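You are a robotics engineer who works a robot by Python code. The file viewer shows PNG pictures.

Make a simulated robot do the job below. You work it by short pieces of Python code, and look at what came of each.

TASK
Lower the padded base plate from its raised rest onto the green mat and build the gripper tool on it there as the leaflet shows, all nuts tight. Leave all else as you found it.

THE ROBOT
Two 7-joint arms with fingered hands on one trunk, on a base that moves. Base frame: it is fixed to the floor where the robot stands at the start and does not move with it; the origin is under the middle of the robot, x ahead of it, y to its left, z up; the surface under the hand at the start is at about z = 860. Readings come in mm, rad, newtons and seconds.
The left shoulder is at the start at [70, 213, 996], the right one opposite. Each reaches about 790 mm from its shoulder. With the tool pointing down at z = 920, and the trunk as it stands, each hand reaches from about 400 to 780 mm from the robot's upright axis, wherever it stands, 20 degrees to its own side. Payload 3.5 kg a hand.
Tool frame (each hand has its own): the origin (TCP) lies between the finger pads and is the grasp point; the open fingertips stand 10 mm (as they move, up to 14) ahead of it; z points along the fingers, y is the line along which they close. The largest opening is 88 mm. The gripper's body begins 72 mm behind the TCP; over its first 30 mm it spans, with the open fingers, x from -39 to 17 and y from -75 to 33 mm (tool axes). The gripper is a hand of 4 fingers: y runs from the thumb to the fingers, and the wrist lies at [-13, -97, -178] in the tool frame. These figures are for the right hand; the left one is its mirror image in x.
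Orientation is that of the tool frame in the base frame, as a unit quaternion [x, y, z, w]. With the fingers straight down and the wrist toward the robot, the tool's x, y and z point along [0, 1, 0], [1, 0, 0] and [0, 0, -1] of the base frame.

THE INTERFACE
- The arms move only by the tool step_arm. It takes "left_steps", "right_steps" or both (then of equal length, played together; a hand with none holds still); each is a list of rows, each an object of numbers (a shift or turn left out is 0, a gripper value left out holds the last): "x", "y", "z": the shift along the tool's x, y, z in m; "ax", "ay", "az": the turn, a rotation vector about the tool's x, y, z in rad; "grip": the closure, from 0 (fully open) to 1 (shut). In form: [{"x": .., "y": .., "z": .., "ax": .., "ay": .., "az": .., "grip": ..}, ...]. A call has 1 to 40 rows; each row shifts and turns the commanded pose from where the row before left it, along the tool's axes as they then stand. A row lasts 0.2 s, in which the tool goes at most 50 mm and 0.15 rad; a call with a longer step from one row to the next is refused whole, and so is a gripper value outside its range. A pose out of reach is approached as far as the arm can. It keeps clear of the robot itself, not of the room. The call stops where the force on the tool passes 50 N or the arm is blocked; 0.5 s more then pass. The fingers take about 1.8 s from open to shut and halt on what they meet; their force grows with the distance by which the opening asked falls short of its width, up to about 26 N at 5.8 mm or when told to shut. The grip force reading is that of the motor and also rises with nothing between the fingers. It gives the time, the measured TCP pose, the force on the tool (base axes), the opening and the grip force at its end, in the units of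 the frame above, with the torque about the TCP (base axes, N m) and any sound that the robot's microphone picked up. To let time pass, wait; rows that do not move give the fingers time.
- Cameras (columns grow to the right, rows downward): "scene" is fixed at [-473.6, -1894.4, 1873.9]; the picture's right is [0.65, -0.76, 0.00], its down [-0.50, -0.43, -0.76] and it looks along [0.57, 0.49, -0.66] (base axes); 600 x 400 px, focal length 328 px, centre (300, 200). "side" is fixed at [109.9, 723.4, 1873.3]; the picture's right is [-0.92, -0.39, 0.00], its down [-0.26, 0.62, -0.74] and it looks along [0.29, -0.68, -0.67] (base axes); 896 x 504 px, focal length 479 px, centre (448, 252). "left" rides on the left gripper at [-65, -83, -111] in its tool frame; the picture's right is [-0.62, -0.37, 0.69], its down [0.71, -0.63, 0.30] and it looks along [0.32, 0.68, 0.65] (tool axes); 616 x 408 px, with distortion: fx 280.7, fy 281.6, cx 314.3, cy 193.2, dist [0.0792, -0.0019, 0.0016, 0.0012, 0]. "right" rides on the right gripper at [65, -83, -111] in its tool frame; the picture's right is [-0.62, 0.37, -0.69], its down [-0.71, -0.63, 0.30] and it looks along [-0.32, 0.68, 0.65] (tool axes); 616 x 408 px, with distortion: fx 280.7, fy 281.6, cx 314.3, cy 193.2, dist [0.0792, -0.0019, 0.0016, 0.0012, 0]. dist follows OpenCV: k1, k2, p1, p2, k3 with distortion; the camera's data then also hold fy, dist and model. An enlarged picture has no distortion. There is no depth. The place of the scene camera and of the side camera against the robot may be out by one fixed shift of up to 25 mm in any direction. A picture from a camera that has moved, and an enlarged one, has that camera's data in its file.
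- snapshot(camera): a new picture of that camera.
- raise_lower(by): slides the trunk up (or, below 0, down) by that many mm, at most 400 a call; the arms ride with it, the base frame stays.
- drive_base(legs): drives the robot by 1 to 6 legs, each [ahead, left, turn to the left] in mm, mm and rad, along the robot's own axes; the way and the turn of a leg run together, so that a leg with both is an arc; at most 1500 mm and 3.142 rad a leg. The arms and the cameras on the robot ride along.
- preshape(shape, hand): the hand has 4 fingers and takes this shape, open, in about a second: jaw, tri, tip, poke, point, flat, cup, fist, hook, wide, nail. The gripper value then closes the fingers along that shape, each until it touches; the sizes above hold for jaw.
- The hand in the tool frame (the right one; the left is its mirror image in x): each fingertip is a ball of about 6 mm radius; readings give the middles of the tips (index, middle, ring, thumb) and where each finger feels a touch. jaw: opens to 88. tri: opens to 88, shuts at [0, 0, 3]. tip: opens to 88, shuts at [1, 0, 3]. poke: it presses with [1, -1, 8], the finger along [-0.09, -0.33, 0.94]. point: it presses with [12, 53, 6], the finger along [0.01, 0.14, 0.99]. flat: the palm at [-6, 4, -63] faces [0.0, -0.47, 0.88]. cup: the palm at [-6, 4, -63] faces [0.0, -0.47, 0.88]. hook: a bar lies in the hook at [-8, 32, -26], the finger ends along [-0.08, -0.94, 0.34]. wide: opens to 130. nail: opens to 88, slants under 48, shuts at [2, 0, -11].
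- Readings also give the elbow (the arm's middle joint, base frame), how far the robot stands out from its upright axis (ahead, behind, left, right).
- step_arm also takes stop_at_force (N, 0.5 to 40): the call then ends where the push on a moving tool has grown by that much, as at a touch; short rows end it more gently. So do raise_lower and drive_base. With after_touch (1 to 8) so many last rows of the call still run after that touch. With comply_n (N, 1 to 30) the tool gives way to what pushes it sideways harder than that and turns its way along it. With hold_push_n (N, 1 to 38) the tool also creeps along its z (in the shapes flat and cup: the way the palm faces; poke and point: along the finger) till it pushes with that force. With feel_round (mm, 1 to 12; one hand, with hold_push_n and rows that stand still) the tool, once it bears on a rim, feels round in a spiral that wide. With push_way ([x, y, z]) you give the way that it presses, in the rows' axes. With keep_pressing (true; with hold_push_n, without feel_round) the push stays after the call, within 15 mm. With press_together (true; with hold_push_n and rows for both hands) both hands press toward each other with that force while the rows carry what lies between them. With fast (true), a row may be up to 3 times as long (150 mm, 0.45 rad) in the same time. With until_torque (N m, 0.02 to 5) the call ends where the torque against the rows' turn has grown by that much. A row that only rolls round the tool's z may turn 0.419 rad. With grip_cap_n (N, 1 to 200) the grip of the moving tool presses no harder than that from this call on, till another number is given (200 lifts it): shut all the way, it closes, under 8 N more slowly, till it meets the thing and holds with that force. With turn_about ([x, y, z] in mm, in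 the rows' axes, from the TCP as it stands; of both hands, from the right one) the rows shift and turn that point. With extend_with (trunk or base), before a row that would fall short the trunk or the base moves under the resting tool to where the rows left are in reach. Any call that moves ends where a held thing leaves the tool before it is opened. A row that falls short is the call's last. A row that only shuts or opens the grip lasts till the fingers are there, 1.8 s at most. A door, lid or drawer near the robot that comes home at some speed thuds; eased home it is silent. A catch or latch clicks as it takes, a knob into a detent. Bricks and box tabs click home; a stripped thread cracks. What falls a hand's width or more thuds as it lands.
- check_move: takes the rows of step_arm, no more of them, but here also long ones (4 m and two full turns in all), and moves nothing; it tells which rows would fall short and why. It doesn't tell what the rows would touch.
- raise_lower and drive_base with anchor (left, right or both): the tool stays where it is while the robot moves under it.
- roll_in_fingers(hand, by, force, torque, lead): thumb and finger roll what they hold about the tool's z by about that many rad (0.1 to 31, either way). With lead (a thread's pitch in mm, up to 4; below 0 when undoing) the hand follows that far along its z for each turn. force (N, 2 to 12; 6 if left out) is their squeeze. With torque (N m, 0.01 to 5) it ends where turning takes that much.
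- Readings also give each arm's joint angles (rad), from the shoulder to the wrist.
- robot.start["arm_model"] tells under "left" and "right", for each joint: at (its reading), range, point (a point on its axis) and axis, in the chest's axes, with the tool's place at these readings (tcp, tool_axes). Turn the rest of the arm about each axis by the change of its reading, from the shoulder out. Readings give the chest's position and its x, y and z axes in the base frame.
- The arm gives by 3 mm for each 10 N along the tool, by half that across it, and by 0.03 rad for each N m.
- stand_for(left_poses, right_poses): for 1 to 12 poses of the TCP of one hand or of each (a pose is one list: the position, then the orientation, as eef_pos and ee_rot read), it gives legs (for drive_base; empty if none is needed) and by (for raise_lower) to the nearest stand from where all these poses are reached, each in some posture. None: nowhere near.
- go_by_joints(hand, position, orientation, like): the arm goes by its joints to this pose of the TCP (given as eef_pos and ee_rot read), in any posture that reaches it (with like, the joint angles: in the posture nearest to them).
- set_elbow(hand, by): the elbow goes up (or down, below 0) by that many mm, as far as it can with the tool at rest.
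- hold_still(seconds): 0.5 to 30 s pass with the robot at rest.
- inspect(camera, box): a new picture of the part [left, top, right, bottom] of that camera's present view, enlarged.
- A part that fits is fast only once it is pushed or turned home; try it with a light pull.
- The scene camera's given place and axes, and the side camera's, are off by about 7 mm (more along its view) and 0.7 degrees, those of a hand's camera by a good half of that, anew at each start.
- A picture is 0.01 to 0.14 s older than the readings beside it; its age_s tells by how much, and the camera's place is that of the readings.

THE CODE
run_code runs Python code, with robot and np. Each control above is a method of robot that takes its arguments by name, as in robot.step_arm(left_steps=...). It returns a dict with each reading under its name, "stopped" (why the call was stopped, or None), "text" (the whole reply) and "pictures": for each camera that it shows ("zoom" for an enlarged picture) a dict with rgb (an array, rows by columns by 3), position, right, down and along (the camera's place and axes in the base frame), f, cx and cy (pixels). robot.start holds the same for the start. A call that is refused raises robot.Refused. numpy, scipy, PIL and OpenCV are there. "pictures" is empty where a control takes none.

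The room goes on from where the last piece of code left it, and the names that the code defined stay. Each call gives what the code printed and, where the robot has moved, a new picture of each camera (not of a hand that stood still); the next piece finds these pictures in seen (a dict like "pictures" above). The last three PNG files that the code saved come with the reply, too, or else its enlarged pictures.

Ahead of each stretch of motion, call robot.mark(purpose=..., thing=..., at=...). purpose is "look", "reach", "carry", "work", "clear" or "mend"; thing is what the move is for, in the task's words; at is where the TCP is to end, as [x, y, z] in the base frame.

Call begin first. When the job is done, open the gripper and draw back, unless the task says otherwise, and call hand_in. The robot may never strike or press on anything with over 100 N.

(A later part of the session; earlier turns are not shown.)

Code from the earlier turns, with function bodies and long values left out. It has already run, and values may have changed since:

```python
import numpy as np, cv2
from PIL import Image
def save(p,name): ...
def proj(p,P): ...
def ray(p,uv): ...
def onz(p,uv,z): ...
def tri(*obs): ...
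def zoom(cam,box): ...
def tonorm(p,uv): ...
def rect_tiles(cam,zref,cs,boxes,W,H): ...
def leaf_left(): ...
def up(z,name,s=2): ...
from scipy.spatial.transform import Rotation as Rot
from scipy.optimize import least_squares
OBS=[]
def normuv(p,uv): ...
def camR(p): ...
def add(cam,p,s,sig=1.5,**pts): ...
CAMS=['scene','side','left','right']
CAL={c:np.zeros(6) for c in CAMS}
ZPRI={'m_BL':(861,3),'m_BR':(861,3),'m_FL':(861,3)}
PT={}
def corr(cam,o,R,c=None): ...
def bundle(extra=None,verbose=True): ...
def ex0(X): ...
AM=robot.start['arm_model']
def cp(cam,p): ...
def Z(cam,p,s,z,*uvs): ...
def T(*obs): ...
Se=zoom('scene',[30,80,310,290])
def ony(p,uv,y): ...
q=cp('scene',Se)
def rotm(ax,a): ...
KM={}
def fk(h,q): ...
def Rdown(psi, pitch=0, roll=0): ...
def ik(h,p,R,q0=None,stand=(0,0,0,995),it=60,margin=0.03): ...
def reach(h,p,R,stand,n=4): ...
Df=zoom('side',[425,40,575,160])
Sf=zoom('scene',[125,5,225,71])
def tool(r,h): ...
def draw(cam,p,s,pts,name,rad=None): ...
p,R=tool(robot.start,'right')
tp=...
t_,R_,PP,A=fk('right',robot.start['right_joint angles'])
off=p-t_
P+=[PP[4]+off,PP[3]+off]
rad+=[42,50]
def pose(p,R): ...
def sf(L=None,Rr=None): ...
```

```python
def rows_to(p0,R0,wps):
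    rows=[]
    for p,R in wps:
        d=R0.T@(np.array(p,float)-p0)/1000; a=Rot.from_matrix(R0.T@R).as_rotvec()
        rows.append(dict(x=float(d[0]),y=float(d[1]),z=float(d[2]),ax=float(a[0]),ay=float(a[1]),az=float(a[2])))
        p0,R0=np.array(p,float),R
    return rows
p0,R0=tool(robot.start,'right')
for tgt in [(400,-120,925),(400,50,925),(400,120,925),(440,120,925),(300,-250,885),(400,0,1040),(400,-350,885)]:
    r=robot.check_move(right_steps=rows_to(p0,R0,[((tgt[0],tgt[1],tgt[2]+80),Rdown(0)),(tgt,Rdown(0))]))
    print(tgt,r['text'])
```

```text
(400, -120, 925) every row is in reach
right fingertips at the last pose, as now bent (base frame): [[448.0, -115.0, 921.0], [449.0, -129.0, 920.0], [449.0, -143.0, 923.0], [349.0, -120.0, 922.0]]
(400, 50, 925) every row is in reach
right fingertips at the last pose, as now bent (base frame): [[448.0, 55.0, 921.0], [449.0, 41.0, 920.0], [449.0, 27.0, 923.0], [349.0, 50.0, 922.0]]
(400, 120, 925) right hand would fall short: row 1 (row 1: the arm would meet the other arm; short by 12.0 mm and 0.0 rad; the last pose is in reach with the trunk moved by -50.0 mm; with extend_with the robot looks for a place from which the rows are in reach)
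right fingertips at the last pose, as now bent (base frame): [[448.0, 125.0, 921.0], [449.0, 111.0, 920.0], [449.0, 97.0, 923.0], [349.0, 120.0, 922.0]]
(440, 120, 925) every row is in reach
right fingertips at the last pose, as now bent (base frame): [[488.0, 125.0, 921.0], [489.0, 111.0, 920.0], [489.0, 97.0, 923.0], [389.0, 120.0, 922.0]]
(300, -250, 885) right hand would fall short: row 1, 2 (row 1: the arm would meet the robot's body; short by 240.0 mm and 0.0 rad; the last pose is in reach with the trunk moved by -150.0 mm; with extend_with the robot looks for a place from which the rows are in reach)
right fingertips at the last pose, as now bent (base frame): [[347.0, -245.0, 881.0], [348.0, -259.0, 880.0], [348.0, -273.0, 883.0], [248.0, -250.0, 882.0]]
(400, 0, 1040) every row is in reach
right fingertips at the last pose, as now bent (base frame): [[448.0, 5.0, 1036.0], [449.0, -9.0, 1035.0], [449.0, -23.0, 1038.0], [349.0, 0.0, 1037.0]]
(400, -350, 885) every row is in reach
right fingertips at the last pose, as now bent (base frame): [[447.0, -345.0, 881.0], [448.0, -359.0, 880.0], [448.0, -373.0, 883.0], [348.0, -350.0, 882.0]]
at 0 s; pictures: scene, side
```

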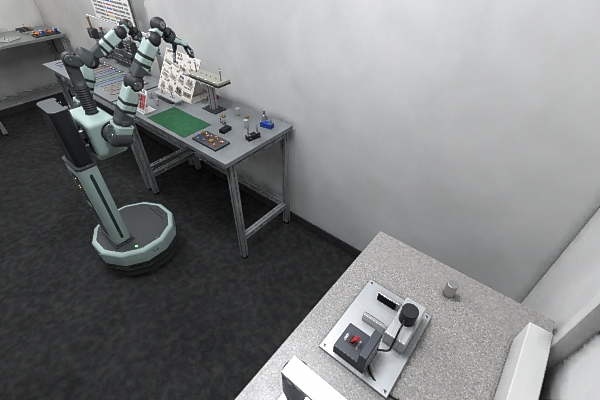

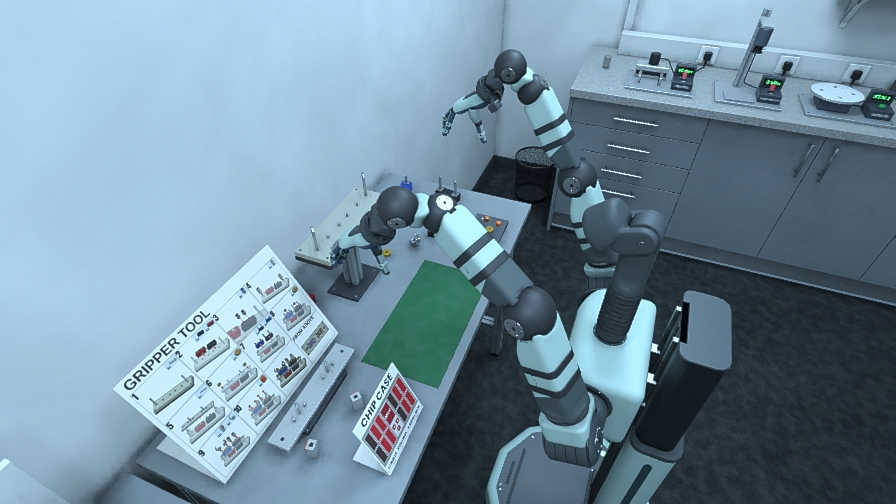

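```python
from scipy.spatial.transform import Slerp
ST=dict(robot.start)
def upd(r,show=True,h=None):
    ST.update({k:v for k,v in r.items() if k not in('pictures',)})
    if show:
        s='t=%.1f stopped=%s'%(r['time'],r['stopped'])
        for hh in ([h] if h else ('left','right')):
            p,R=tool(ST,hh); psi=np.degrees(np.arctan2(R[1,1],R[0,1]))
            s+='\n  %s p=%s psi=%.1f zdir=%s F=%s M=%s w=%.1f gf=%.1f'%(hh,p,psi,R[:,2].round(3),ST[hh+'_ft_force'],ST[hh+'_moment'],ST[hh+'_grip_width'],ST[hh+'_gripper_force'])
        print(s)
        known=('time','_eef_pos','_ee_rot','_ft_force','_moment','_grip_width','_gripper_force','_shape','_fingertips','_joint angles','_elbow','trunk travel','robot x','stands out','chest ')
        for l in r['text'].split('\n'):
            if l.strip() and not any(k in l.split(':')[0]+' ' for k in known): print('  >',l)
    return r
def cur(h): return tool(ST,h)
def stand():
    x,y,th=ST['robot x, y, heading']; return (ST['chest position'][0]-3*np.cos(th),ST['chest position'][1],th,ST['chest position'][2])
def dense(p0,R0,wps,blend=40):
    # wps: list of (p,R); polyline with rounded corners
    P=[np.array(p0,float)]+[np.array(w[0],float) for w in wps]; Rs=[R0]+[w[1] for w in wps]
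    n=len(P); sl=Slerp(np.arange(n),Rot.from_matrix(np.array(Rs)))
    def at(u): 
        i=min(int(u),n-2); return P[i]+(P[i+1]-P[i])*(u-i), sl(u)
    L=[max(np.linalg.norm(P[i+1]-P[i]),1e-6) for i in range(n-1)]
    out=[];u0=0
    for i in range(1,n):
        if i<n-1:
            bl=wps[i-1][2] if len(wps[i-1])>2 else blend
            b=min(bl,L[i-1]*.5,L[i]*.5); ua,ub=i-b/L[i-1],i+b/L[i]
        else: ua=ub=i
        for u in np.linspace(u0,ua,30): out.append(at(u)+(u,))
        if ub>ua:
            (pa,ra),(pb,rb),(pc,rc)=at(ua),at(i),at(ub)
            for t in np.linspace(0,1,20):
                r1=ra*Rot.from_rotvec((ra.inv()*rb).as_rotvec()*t); r2=rb*Rot.from_rotvec((rb.inv()*rc).as_rotvec()*t)
                out.append(((1-t)**2*pa+2*t*(1-t)*pb+t*t*pc, r1*Rot.from_rotvec((r1.inv()*r2).as_rotvec()*t),ua+(ub-ua)*t))
        u0=ub
    return out
def plan(p0,R0,wps,v=42,w=0.14,n=None,blend=40,ramp=2.5):
    D=dense(p0,R0,wps,blend)
    c=[0]
    for a,b in zip(D[:-1],D[1:]): c.append(c[-1]+max(np.linalg.norm(b[0]-a[0])/v,(a[1].inv()*b[1]).magnitude()/w)+1e-9)
    c=np.array(c)
    def prof(n):
        k=np.arange(n)+1.; return np.minimum(1,np.minimum(k/ramp,(n+1-k)/(ramp+0.7)))
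    if n is None:
        n=1
        while prof(n).sum()<c[-1]: n+=1
    s=np.cumsum(prof(n)); s*=c[-1]/s[-1]
    PP=np.array([d[0] for d in D]); sl=Slerp(c,Rot.concatenate([d[1] for d in D])); U=np.array([d[2] for d in D])
    s=np.clip(s,0,c[-1])
    return [(np.array([np.interp(x,c,PP[:,k]) for k in range(3)]),sl(x).as_matrix(),np.interp(x,c,U)) for x in s]
# clearance model
def box(c,size,yaw=0,R=None): return (np.array(c,float),np.array(size,float)/2,Rot.from_euler('z',yaw,degrees=True).as_matrix() if R is None else R)
Rz=lambda a: Rot.from_euler('z',a,degrees=True).as_matrix()
Ry=lambda a: Rot.from_euler('y',a,degrees=True).as_matrix()
OBST={'table':box((642,-40,836),(565,1200,50),1.5),'wall':box((980,-40,1300),(100,3000,1500),1.5),
 'platform':box((754.5,-83,1057),(100,178,12),1.5),'column':box((754.5,-82,960),(42,42,200),1.5),'foot':box((754.5,-82,865),(92,130,9),1.5),
 'leaflet':box((766,318,994),(6,432,306),R=Rz(1.5)@Ry(29.6)),'leafback':box((860,318,994),(6,432,270),R=Rz(1.5)@Ry(-9)),
 'card':box((430,291,930),(6,174,156),R=Rz(1.5)@Ry(26.3)),'cardback':box((473,291,930),(5,174,140),R=Rz(1.5)@Ry(-8))}
def sdist(P,b):
    c,hs,R=b; q=np.abs((P-c)@R)-hs
    return np.linalg.norm(np.maximum(q,0),axis=-1)+np.minimum(q.max(-1),0)
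def handsph(h,width=88):
    w=width/2+6
    S=[((68,-91,-119),21,'cam'),((60,-90,-140),14,'cable'),((30,-70,-118),16,'bracket'),((-12.5,-97.8,-177.4),40,'wrist'),((-12.5,-70,-141),34,'j7'),((-12.5,-54,-120),39,'flange'),((-10,-22,-88),26,'palm'),((2,12,-70),18,'palm'),((-22,12,-70),18,'palm'),((0,-30,-58),17,'thenar')]
    for x in (5,-9,-23):
        S+=[((x,w,2),7,'tip'),((x*1.1,w*.75+14,-18),8,'finger'),((x*1.2,w*.45+24,-35),9,'finger'),((x*1.25,w*.2+22,-52),9,'finger')]
    S+=[((0,-w,2),7,'tip'),((0,-w*.75-10,-18),9,'thumb'),((0,-w*.4-20,-38),10,'thumb')]
    m=np.array([-1,1,1]) if h=='left' else np.ones(3)
    return np.array([s[0] for s in S])*m,np.array([s[1] for s in S]),[s[2] for s in S]
def clear(h,path,width=88,q0=None,st=None,skip=(),arm=True,show=25):
    C,rad,nm=handsph(h,width); q=np.array(ST[h+'_joint angles']) if q0 is None else q0; st=st or stand(); best={}; me=0
    for k,pp in enumerate(path):
        p,R=pp[0],pp[1]; P=p+C@R.T; r=rad; N=list(nm)
        if arm:
            q,e,J=ik(h,p,R,q,st); me=max(me,e)
            P=np.vstack([P,[J[4]+(J[3]-J[4])*t for t in np.linspace(0,1,6)]]); r=np.r_[rad,40,44,46,46,46,50]; N+=['forearm']*6
        for on,b in OBST.items():
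            if on in skip: continue
            d=sdist(P,b)-r; i=d.argmin()
            if d[i]<best.get(on,(1e9,))[0]: best[on]=(round(d[i]),N[i],k)
    print(h,'ikerr %.1f'%me,{k:v for k,v in best.items() if v[0]<show})
    return q
def gval(width): return float(np.clip(1-width/88,0,1))
def mkrows(h,path,grip=None):
    p0,R0=cur(h); rows=rows_to(p0,R0,[(a[0],a[1]) for a in path])
    if grip is not None:
        for r,a in zip(rows,path):
            g=grip(a[2]) if callable(grip) else grip
            if g is not None: r['grip']=float(g)
    return rows
def go(left=None,right=None,gl=None,gr=None,v=42,w=0.14,dry=False,blend=40,show=True,**kw):
    W={h:x for h,x in(('left',left),('right',right)) if x}
    paths={h:plan(*cur(h),x,v,w,blend=blend) for h,x in W.items()}
    n=max(len(p) for p in paths.values())
    paths={h:plan(*cur(h),x,v,w,n=n,blend=blend) for h,x in W.items()}
    rows={h+'_steps':mkrows(h,paths[h],gl if h=='left' else gr) for h in W}
    ck=robot.check_move(**{k:r[:40] for k,r in rows.items()})['text']
    ok='fall short' not in ck
    if dry or not ok:
        print(n,'rows;',[l for l in ck.split('\n') if 'fingertips' not in l])
        if dry: return paths
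        raise RuntimeError('out of reach')
    for i in range(0,n,40):
        r=upd(robot.step_arm(**{k:x[i:i+40] for k,x in rows.items()},**kw),show,list(W)[0] if len(W)==1 else None)
        if r['stopped']: break
    return r
robot.mark(purpose='reach',thing='base plate',at=[752,40,1128])
upd(robot.preshape(shape='tri',hand='left'),False); upd(robot.preshape(shape='tri',hand='right'),False)
print(ST['left_fingertips'],ST['right_fingertips'])
upd(robot.raise_lower(by=100,anchor='both'))
r=upd(robot.drive_base(legs=[[140,-100,0]])); print(r['text'])
```

```text
[[-7.4, 49.0, 2.1], [7.0, 49.6, 3.5], [21.1, -5.5, -46.4], [0.0, -50.6, 1.5]] [[6.8, 49.1, 1.6], [-7.8, 49.7, 3.2], [-21.5, -6.3, -42.3], [0.3, -49.6, 0.6]]
t=4.0 stopped=None
  left p=[ 540.4  150.3 1218.9] psi=-0.0 zdir=[-0.001 -0.001 -1.   ] F=[0.8, -0.5, 0.5] M=[0.01, 0.02, 0.0] w=86.2 gf=0.1
  right p=[ 494.9 -266.6 1299.4] psi=0.1 zdir=[-0.003 -0.    -1.   ] F=[-0.2, -0.3, -0.7] M=[-0.02, 0.05, 0.02] w=86.2 gf=0.0
t=6.1 stopped=None
  left p=[ 678.8   50.3 1218.1] psi=0.0 zdir=[-0.001  0.001 -1.   ] F=[0.1, -0.1, -0.3] M=[0.0, -0.01, 0.0] w=86.2 gf=0.0
  right p=[ 632.2 -366.8 1296.9] psi=0.1 zdir=[-0.003  0.003 -1.   ] F=[-0.4, 0.3, 0.0] M=[0.01, -0.01, -0.01] w=86.2 gf=0.0
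time: 6.1
left_eef_pos: [678.8, 50.3, 1218.1]
left_ee_rot: [0.707, 0.707, 0.0, -0.001]
left_ft_force: [0.1, -0.1, -0.3]
left_moment: [0.0, -0.01, 0.0]
left_grip_width: 86.2
left_gripper_force: 0.0
left_shape: tri
left_fingertips: [[-7.4, 49.0, 2.1], [7.0, 49.6, 3.5], [21.1, -5.5, -46.4], [0.0, -50.6, 1.5]]
left_joint angles: [2.845, 0.168, 0.597, 1.351, 0.848, -0.775, -0.41]
left_elbow: [315.4, 144.4, 1369.3]
right_eef_pos: [632.2, -366.8, 1296.9]
right_ee_rot: [0.707, 0.708, 0.0, -0.002]
right_ft_force: [-0.4, 0.3, 0.0]
right_moment: [0.01, -0.01, -0.01]
right_grip_width: 86.2
right_gripper_force: 0.0
right_shape: tri
right_fingertips: [[6.8, 49.1, 1.6], [-7.8, 49.7, 3.2], [-20.2, -5.8, -47.8], [0.3, -49.6, 0.6]]
right_joint angles: [2.969, -0.035, -0.529, 1.159, -0.927, -1.063, 0.503]
right_elbow: [282.3, -316.1, 1384.3]
trunk travel left (down, up): [-659.0, 181.0]
robot x, y, heading: [139.0, -98.4, -0.004]
stands out: [605.0, 265.0, 317.0, 364.0]
chest position: [140.3, -100.3, 1096.5]
chest axes: [[1.0, 0.0001, -0.0029], [-0.0001, 1.0, 0.0005], [0.0029, -0.0005, 1.0]]
at 6 s; pictures: scene, right, left, side
```

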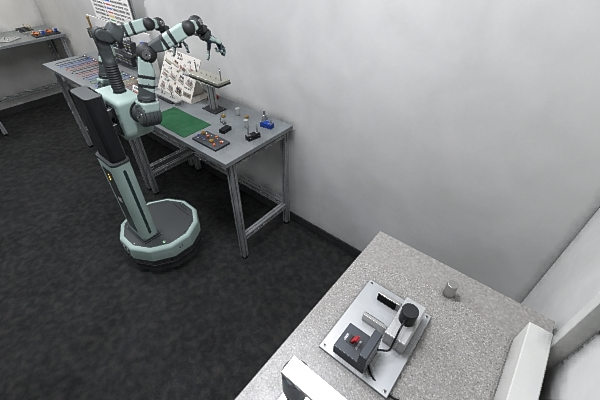

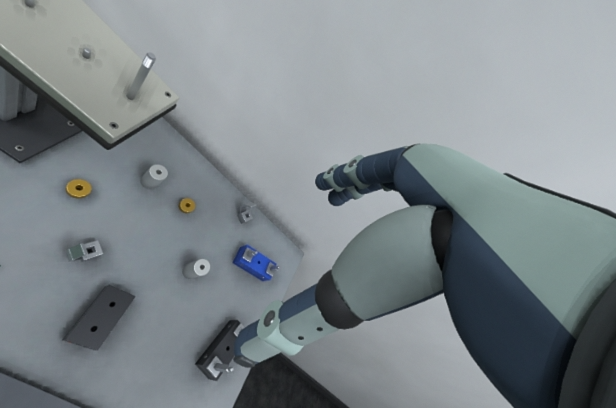

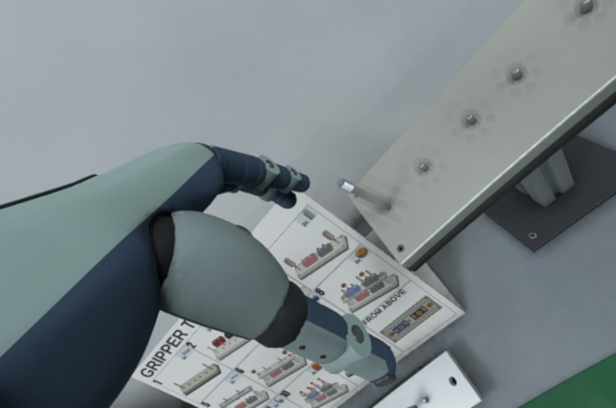

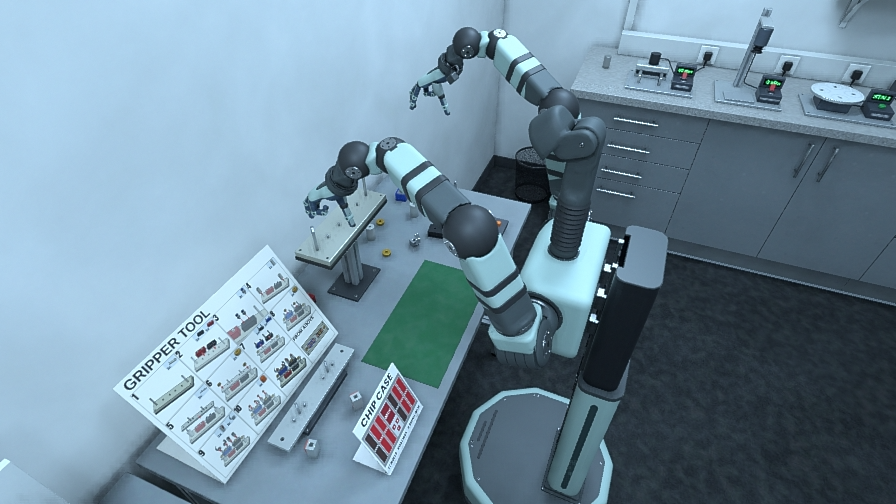

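```python
R2a=zoom('right',[0,20,240,180]); up(R2a,'a.png')
R2b=zoom('right',[50,150,300,390]); up(R2b,'b.png')
L2a=zoom('left',[320,0,616,290]); up(L2a,'c.png')
```

```text
at 6 s; pictures: a.png, b.png, c.png
```

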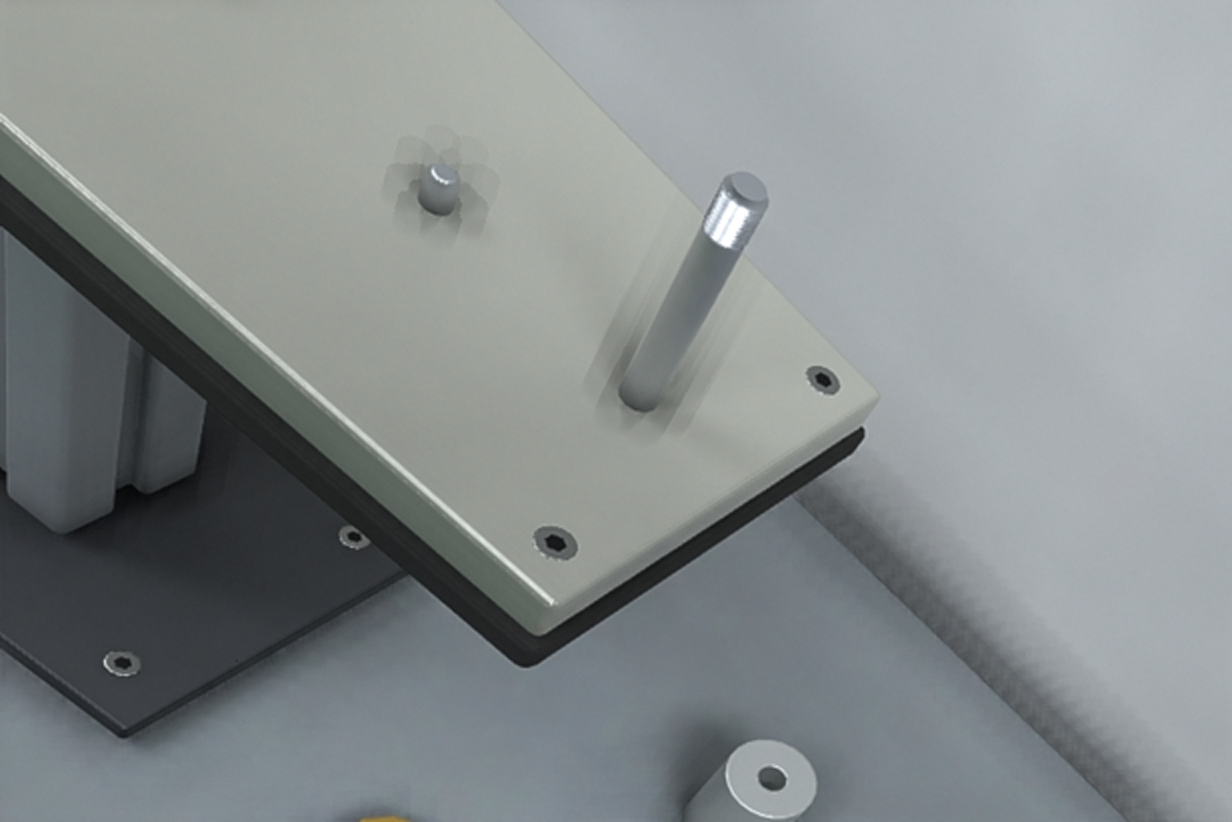

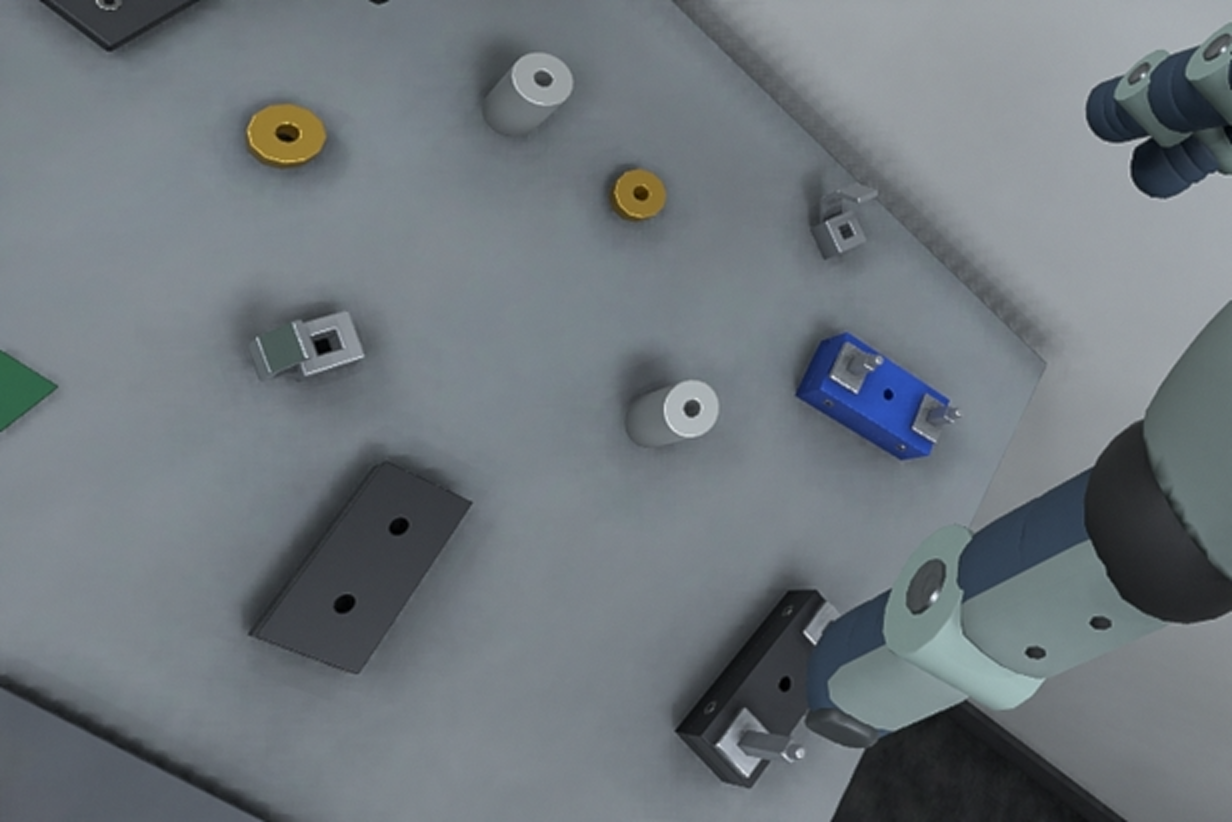

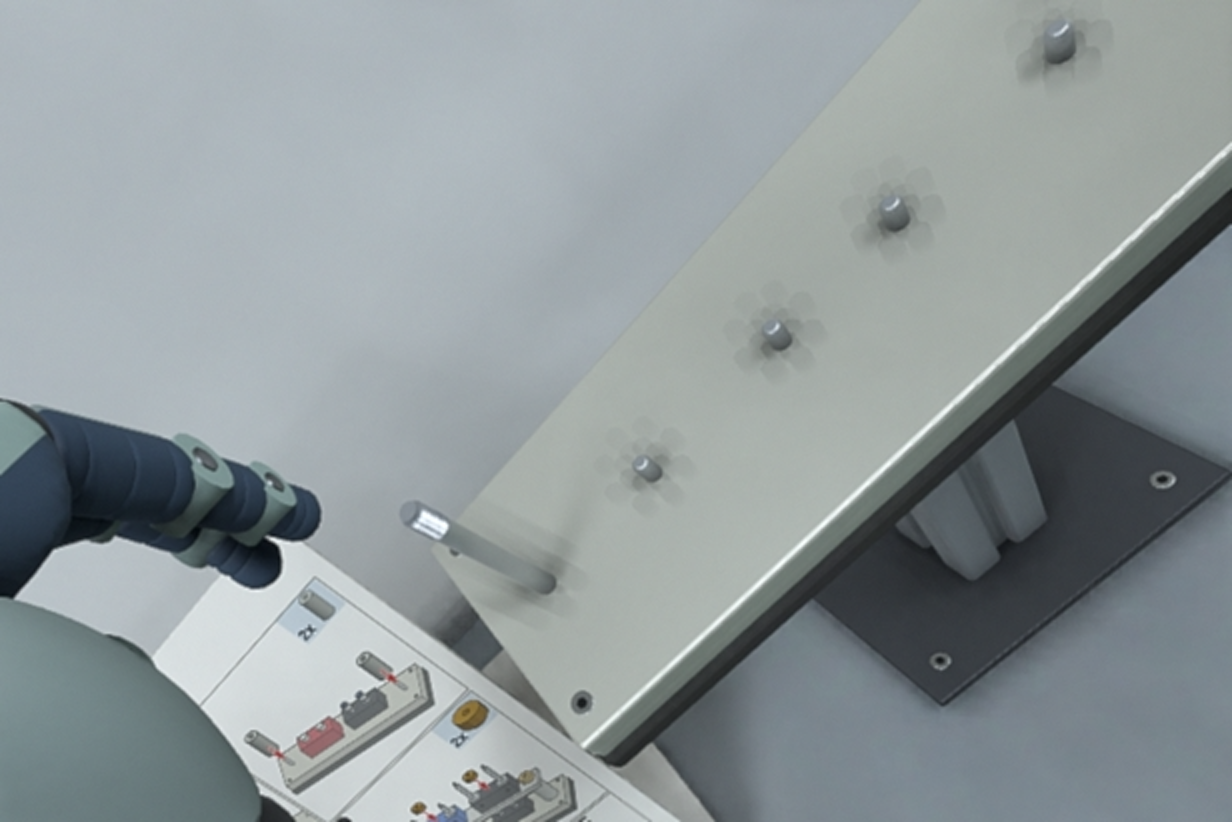

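```python
add('right',R2a,2,d4=(442,173),postR=(745,188),p_FR=(555,542),p_BR=(822,380),f_FR=(122,663),f_BR=(354,537),s1=(772,778))
add('right',R2b,2,n1=(287,132),s1=(543,78),n2=(641,193),s2=(692,408),h1=(326,341),h2=(847,231),bh1=(398,526),bh2=(344,603),blh=(888,394),blt1=(879,360),blt2=(958,413),kh=(785,683),kt2=(799,753),m_BR=(58,386))
add('left',L2a,2,postL=(410,512),d1=(641,463),d2=(772,328),d3=(891,203),d4=(1060,27),p_FL=(582,702),f_FL=(940,661),f_FR=(1162,479))
names=bundle(ex0)
for n in ['postL','postR','d1','d2','d3','d4','p_FL','p_FR','p_BL','p_BR','m_BL','m_BR','n1','s1','bh1','bh2','h1','h2']: print(n,PT[n].round(1))
gL=PT['postL']-[0,0,33]; gR=PT['postR']-[0,0,33]; gL[2]=gR[2]=(gL[2]+gR[2])/2
Rp=Rdown(1.45)
pa=go(left=[(gL+[-8,0,70],Rp),(gL,Rp)],right=[(gR+[-8,-5,75],Rp),(gR,Rp)],dry=True)
for h in pa: clear(h,pa[h],40)
```

```text
rms 0.5153919855162835
scene [11.6 -6.4 31.8] [ 0.13  0.13 -0.43]
side [ 6.5 -7.6 18.2] [-0.07 -0.49 -0.08]
left [2.2 3.5 6.8] [ 0.14  0.42 -0.42]
right [-1.4  4.   1.6] [ 0.41 -0.13 -0.27]
postL [ 747.9   40.1 1162.7]
postR [ 755.  -202.1 1162.4]
d1 [ 749.5   -8.7 1098.8]
d2 [ 751.   -60.6 1098.4]
d3 [ 752.2 -102.4 1098.7]
d4 [ 752.9 -153.8 1099.8]
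p_FL [ 709.1   54.9 1090.1]
p_FR [ 717.1 -219.6 1090.3]
p_BL [ 786.6   57.4 1090.4]
p_BR [ 794.5 -216.6 1090.2]
m_BL [591.2 152.2 864.5]
m_BR [ 604.1 -244.8  864.4]
n1 [ 721.6 -217.4  878.2]
s1 [ 804.8 -266.6  913.9]
bh1 [ 626.8 -369.1  887.8]
bh2 [ 595.9 -374.7  887.1]
h1 [ 665.8 -294.2  883.1]
h2 [ 884.8 -442.3  884. ]
9 rows; ["right hand would fall short: row 7 (row 7: the arm would meet the robot's body; short by 9.0 mm and 0.0 rad; another posture of the arm reaches the last pose; with extend_with the robot looks for a place from which the rows are in reach)"]
left ikerr 0.2 {}
right ikerr 0.3 {}
at 6 s; pictures: scene, side
```

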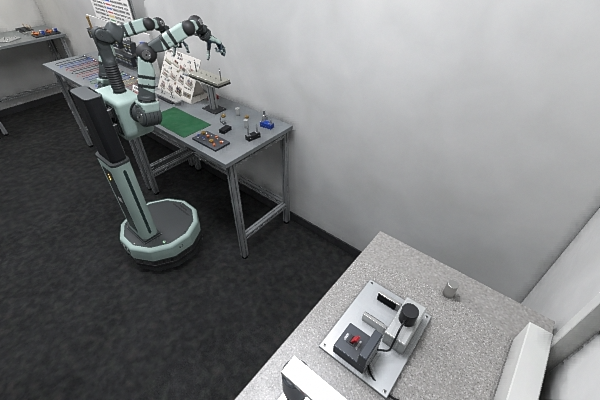

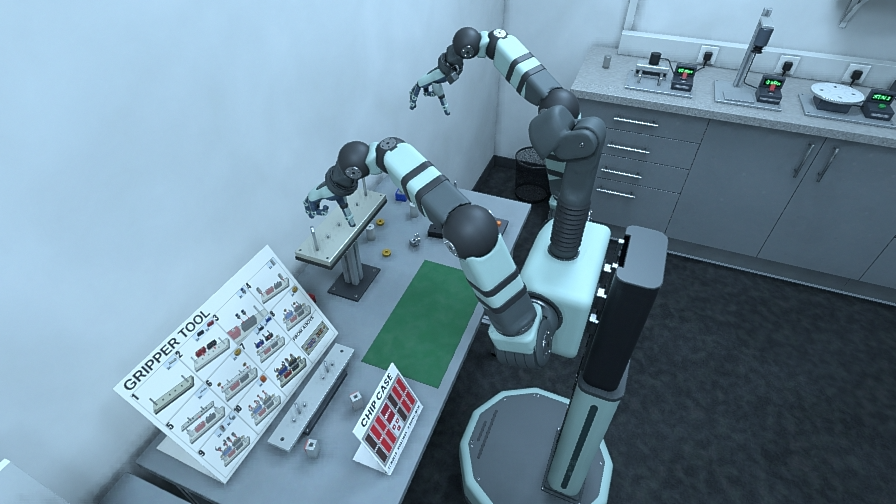

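```python
from scipy.sparse import lil_matrix
def bundle(extra=None,verbose=True,pn=(0.4,0.0015)):
    from collections import Counter
    cnt=Counter(o['n'] for o in OBS); names=sorted(n for n in cnt if cnt[n]>1)
    obs=[o for o in OBS if o['n'] in names]
    vk=[(o['cam'],)+tuple(o['o']) for o in obs]; views=sorted(set(vk)); vi=np.array([views.index(k) for k in vk]); nv=len(views)
    X0=[]
    for n in names:
        if n in PT: X0.append(PT[n]); continue
        A=np.zeros((3,3));b=np.zeros(3)
        for o in obs:
            if o['n']==n:
                oo,R=corr(o['cam'],o['o'],o['R']); d=R@np.r_[o['xy'],1]; d/=np.linalg.norm(d)
                M=np.eye(3)-np.outer(d,d);A+=M;b+=M@oo
        X0.append(np.linalg.solve(A+1e-9*np.eye(3),b))
    idx=np.array([names.index(o['n']) for o in obs]); ci=np.array([CAMS.index(o['cam']) for o in obs])
    O=np.array([o['o'] for o in obs]);RR=np.array([o['R'] for o in obs]);XY=np.array([o['xy'] for o in obs]);SG=np.array([o['sig'] for o in obs])
    vs=np.array([1. if v[0] in('left','right') else 0.01 for v in views])[:,None]
    k0=24+6*nv
    def res(x):
        C=x[:24].reshape(4,6);V=x[24:k0].reshape(-1,6);X=x[k0:].reshape(-1,3)
        CC=C[ci]+(V*vs)[vi]
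        Rc_=Rot.from_rotvec(CC[:,3:]).as_matrix()
        q=np.einsum('nji,nj->ni',RR,X[idx]-O)-CC[:,:3]
        q=np.einsum('nji,nj->ni',Rc_,q)
        r=((q[:,:2]/q[:,2:]-XY)/SG[:,None]).ravel()
        pr=[C[:2,:3].ravel()/14,C[:2,3:].ravel()/0.01,C[2:,:3].ravel()/3,C[2:,3:].ravel()/0.005,V[:,:3].ravel()/pn[0],V[:,3:].ravel()/pn[1]]
        z=[(X[names.index(n),2]-v)/s for n,(v,s) in ZPRI.items() if n in names]
        e=extra(dict(zip(names,X))) if extra else []
        return np.concatenate([r]+pr+[z,e])
    x0=np.r_[np.concatenate([CAL[c] for c in CAMS]),np.zeros(6*nv),np.ravel(X0)]
    s=least_squares(res,x0,x_scale=np.r_[np.tile([1,1,1,.002,.002,.002],4+nv),np.ones(3*len(names))],loss='soft_l1',f_scale=2,max_nfev=40)
    for i,c in enumerate(CAMS): CAL[c]=s.x[6*i:6*i+6]
    PT.update(dict(zip(names,s.x[k0:].reshape(-1,3))))
    r=s.fun[:2*len(obs)].reshape(-1,2)
    if verbose:
        print('rms',np.sqrt((r**2).mean()))
        for o,rr in zip(obs,r):
            if np.abs(rr).max()>2.5: print('  big',o['cam'],o['n'],rr.round(1))
        for c in CAMS: print(c,CAL[c][:3].round(1),np.degrees(CAL[c][3:]).round(2))
    if verbose>1:
        for v,V in zip(views,s.x[24:k0].reshape(-1,6)):
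            if v[0] in('left','right'): print(v[0],np.round(v[1:]),V[:3].round(1),np.degrees(V[3:]).round(2))
    return names
names=bundle(ex0,2)
for n in ['postL','postR','d1','d4','m_BL','m_BR']: print(n,PT[n].round(1))
gL=PT['postL']-[0,0,33]; gR=PT['postR']-[0,0,33]; gL[2]=gR[2]=(gL[2]+gR[2])/2
pa=go(left=[(gL+[0,0,55],Rp)],right=[(gR+[-8,-12,95],Rp),(gR+[0,0,55],Rp)],dry=True,v=30)
pa=go(left=[(gL+[0,0,55],Rp),(gL,Rp)],right=[(gR+[-8,-12,95],Rp),(gR+[0,0,55],Rp),(gR,Rp)],dry=True,v=25)
```

```text
rms 0.34362865182066515
scene [ 3.3 -1.8 11.2] [ 0.03  0.43 -0.18]
side [ 3.  -9.4  8.2] [-0.18 -0.28  0.07]
left [1.2 1.2 6.3] [-0.05  0.33 -0.22]
right [-0.5  2.7 -0.9] [-0.01 -0.04 -0.05]
left [ 458.   85. 1329.] [ 0.2 -0.1  0. ] [ 0.01  0.02 -0.  ]
left [ 596.  -16. 1328.] [-0.1  0.1  0.1] [-0.02  0.01 -0.02]
right [ 411. -202. 1409.] [-0.1 -0.3 -0.7] [ 0.06 -0.05 -0.03]
right [ 548. -300. 1410.] [0.1 0.4 0.7] [-0.06  0.05  0.02]
postL [ 749.7   39.8 1163.3]
postR [ 756.1 -203.4 1163. ]
d1 [ 751.1   -8.9 1098.9]
d4 [ 754.8 -154.5 1099.3]
m_BL [592.5 153.6 862.7]
m_BR [ 603.5 -245.3  862.7]
11 rows; ['every row is in reach']
14 rows; ["right hand would fall short: row 12 (row 12: the arm would meet the robot's body; short by 23.0 mm and 0.0 rad; another posture of the arm reaches the last pose; with extend_with the robot looks for a place from which the rows are in reach)"]
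at 6 s; pictures: scene, side
```

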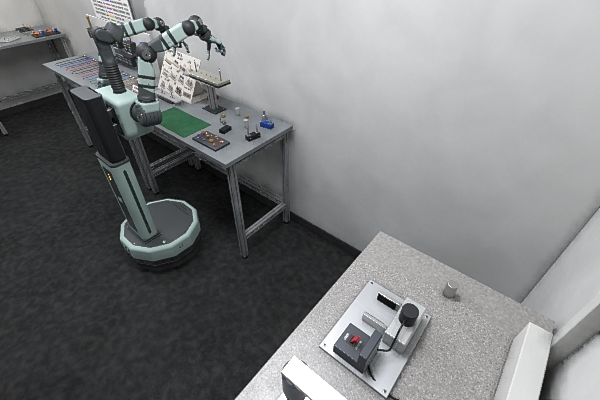

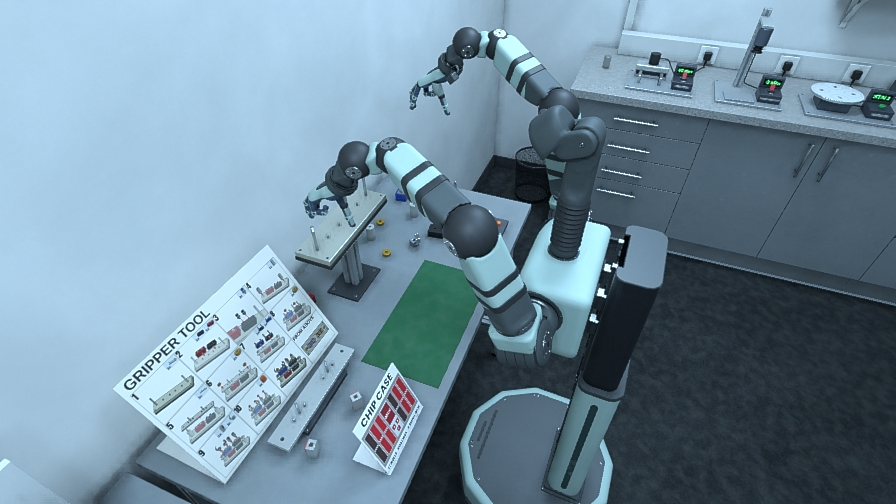

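```python
r=go(left=[(gL+[0,0,55],Rp)],right=[(gR+[-8,-12,95],Rp),(gR+[0,0,55],Rp)],v=30,gl=gval(40),gr=gval(40))
print(gL,gR)
for h in('left','right'): print(ST[h+'_joint angles'],ST[h+'_elbow'],ST[h+'_fingertips'])
print(ST['chest position'])
R3=zoom('right',[150,140,450,340]); up(R3,'a.png')
L3=zoom('left',[190,140,490,340]); up(L3,'b.png')
```

```text
t=9.5 stopped=None
  left p=[ 748.1   40.3 1185.6] psi=1.3 zdir=[-0.001  0.001 -1.   ] F=[0.5, 0.2, 0.6] M=[0.01, 0.01, 0.01] w=40.1 gf=0.1
  right p=[ 753.2 -202.6 1185.5] psi=1.3 zdir=[ 0.004 -0.001 -1.   ] F=[-1.1, 0.0, 0.1] M=[-0.02, 0.02, -0.01] w=40.1 gf=0.1
  > left joints allow a turn about the tool's z of: [1.047, -0.524]
  > right joints allow a turn about the tool's z of: [0.0, -1.047]
[ 749.74425765   39.78522428 1130.14887952] [ 756.0829977  -203.35528884 1130.14887952]
[2.623, 0.054, 0.531, 1.089, 0.777, -0.784, -0.407] [375.5, 114.1, 1342.6] [[-6.8, 26.0, 3.6], [7.1, 26.4, 2.7], [21.1, -5.5, -46.4], [0.0, -27.7, 1.9]]
[2.625, -0.293, -0.332, 1.038, -0.674, -0.834, 0.651] [374.0, -233.8, 1331.2] [[7.5, 25.6, 3.2], [-7.3, 26.7, 3.0], [-20.5, -5.5, -46.4], [0.4, -26.3, 0.9]]
[141.0, -99.1, 1096.9]
at 10 s; pictures: scene, right, left, side, a.png, b.png
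```

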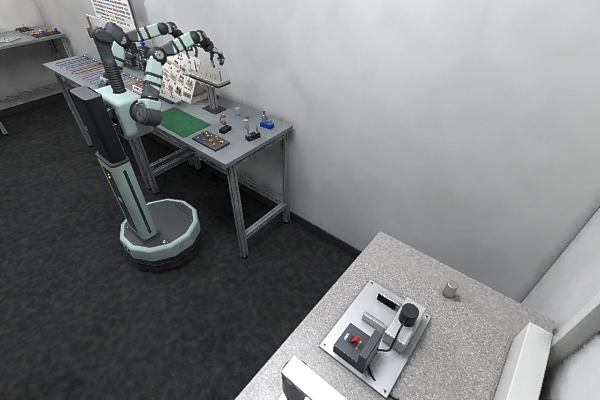

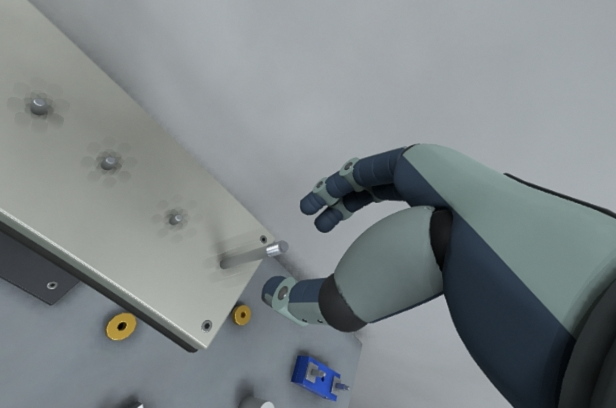

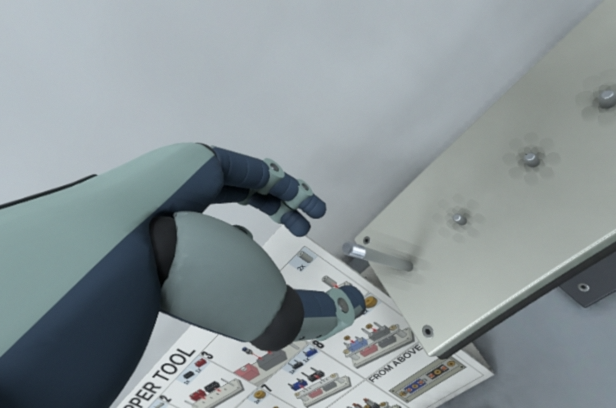

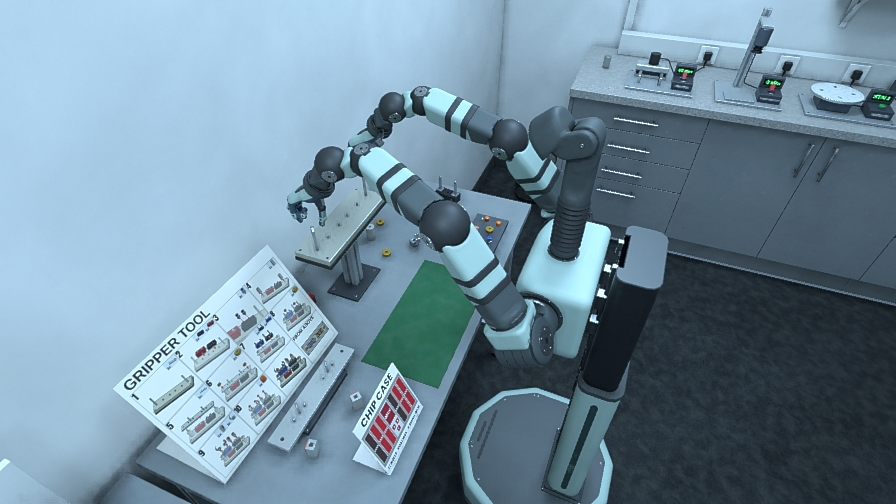

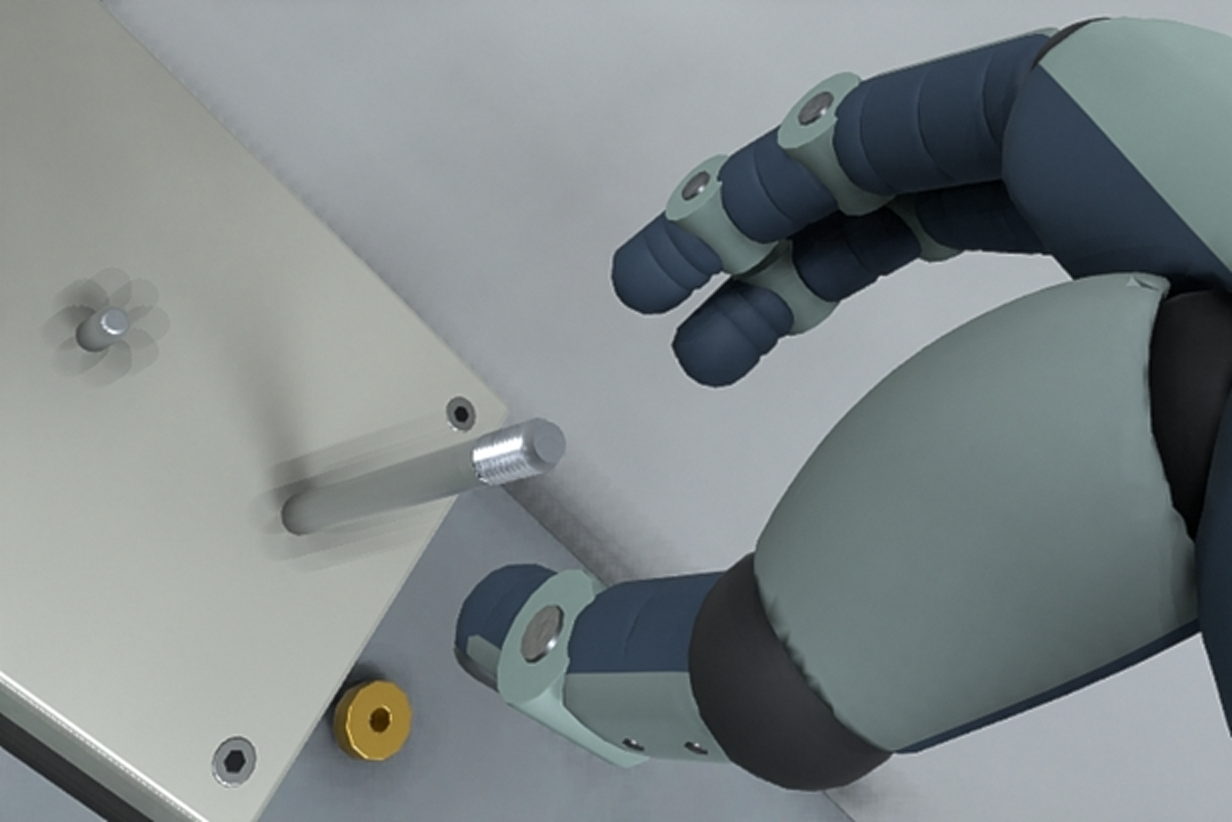

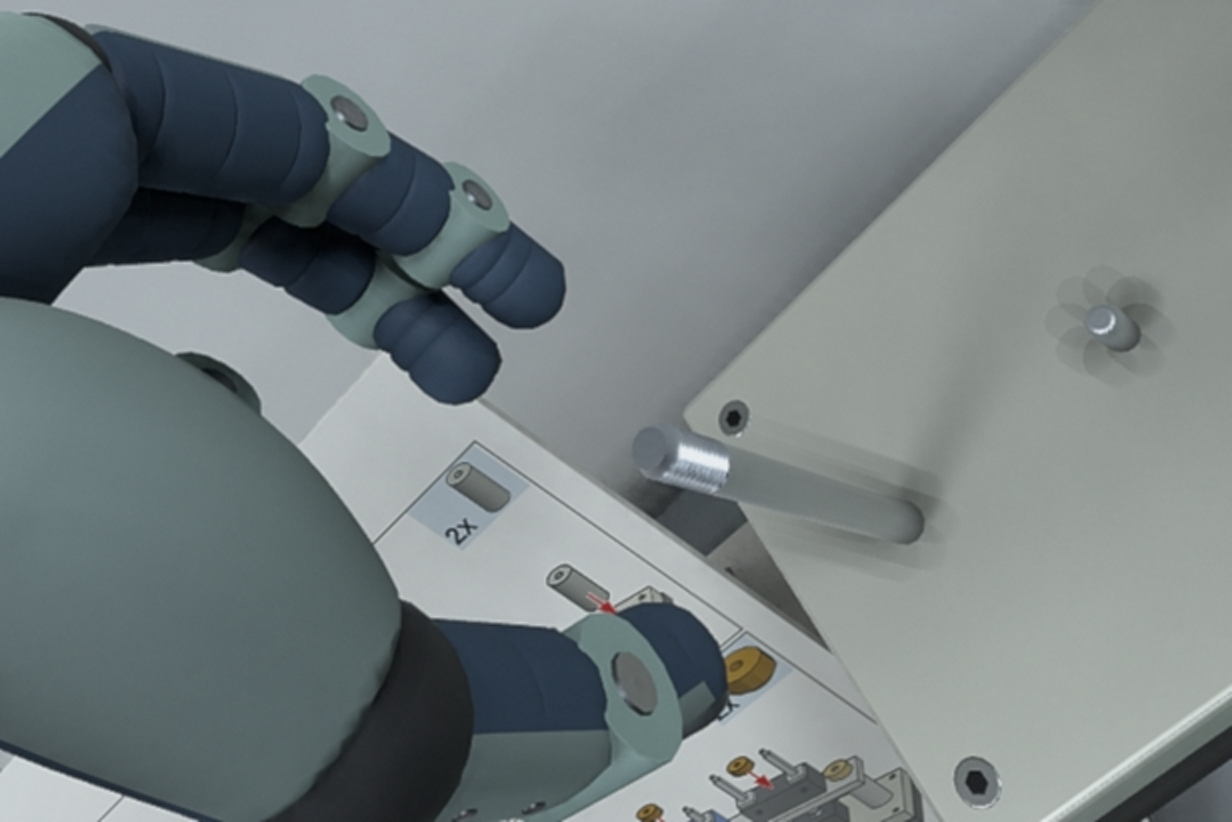

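```python
add('right',R3,2,sig=2,postR=(547,443),d4=(113,322),p_BR=(460,413),p_FR=(234,761),n2=(380,719))
add('left',L3,2,sig=2,postL=(650,449),d1=(1101,320),p_BL=(733,417),p_FL=(977,782))
def tips(h):
    p,R=cur(h); return np.array([p+R@np.array(t) for t in ST[h+'_fingertips']])
names=bundle(ex0,2)
for n in ['postL','postR','d1','d4','m_BL','m_BR']: print(n,PT[n].round(1))
print(proj(cp('right',R3),tips('right'))*2); print(proj(cp('left',L3),tips('left'))*2)
draw('right',R3,2,tips('right'),'a.png',[6]*4); draw('left',L3,2,tips('left'),'b.png',[6]*4)
```

```text
rms 0.3618486778484975
scene [2.6 0.2 9.6] [ 0.1   0.49 -0.21]
side [ 3.6 -8.9  6.9] [-0.16 -0.36  0.16]
left [0.9 1.2 6.4] [ 0.02  0.21 -0.25]
right [-0.6  2.5 -1.1] [0.05 0.04 0.03]
left [ 458.   85. 1329.] [ 0.1 -0.1  0.1] [ 0.01  0.01 -0.01]
left [ 596.  -16. 1328.] [-0.3 -0.   0. ] [ 0.01 -0.01 -0.02]
left [ 666.  -26. 1297.] [ 0.3  0.1 -0. ] [-0.01  0.02  0.01]
right [ 411. -202. 1409.] [-0.  -0.3 -0.6] [ 0.07 -0.04 -0.03]
right [ 548. -300. 1410.] [0.3 0.3 0.7] [-0.06  0.08  0.02]
right [ 669. -138. 1298.] [-0.2  0.1 -0.1] [-0.   -0.03  0.01]
postL [ 750.9   40.3 1164.1]
postR [ 757.1 -203.2 1163.8]
d1 [ 752.5   -8.5 1099.4]
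d4 [ 755.9 -154.2 1099.9]
m_BL [594.1 154.3 862.7]
m_BR [ 605.1 -244.9  862.6]
[[ 653.20267372  269.38279222]
 [ 719.04989297  333.79985303]
 [1024.09755037  516.6198307 ]
 [ 533.77123326  604.21219421]]
[[531.38974099 266.38999481]
 [464.07432927 331.46716472]
 [131.47499055 528.2962593 ]
 [668.72299521 634.30528372]]
at 10 s; pictures: a.png, b.png
```

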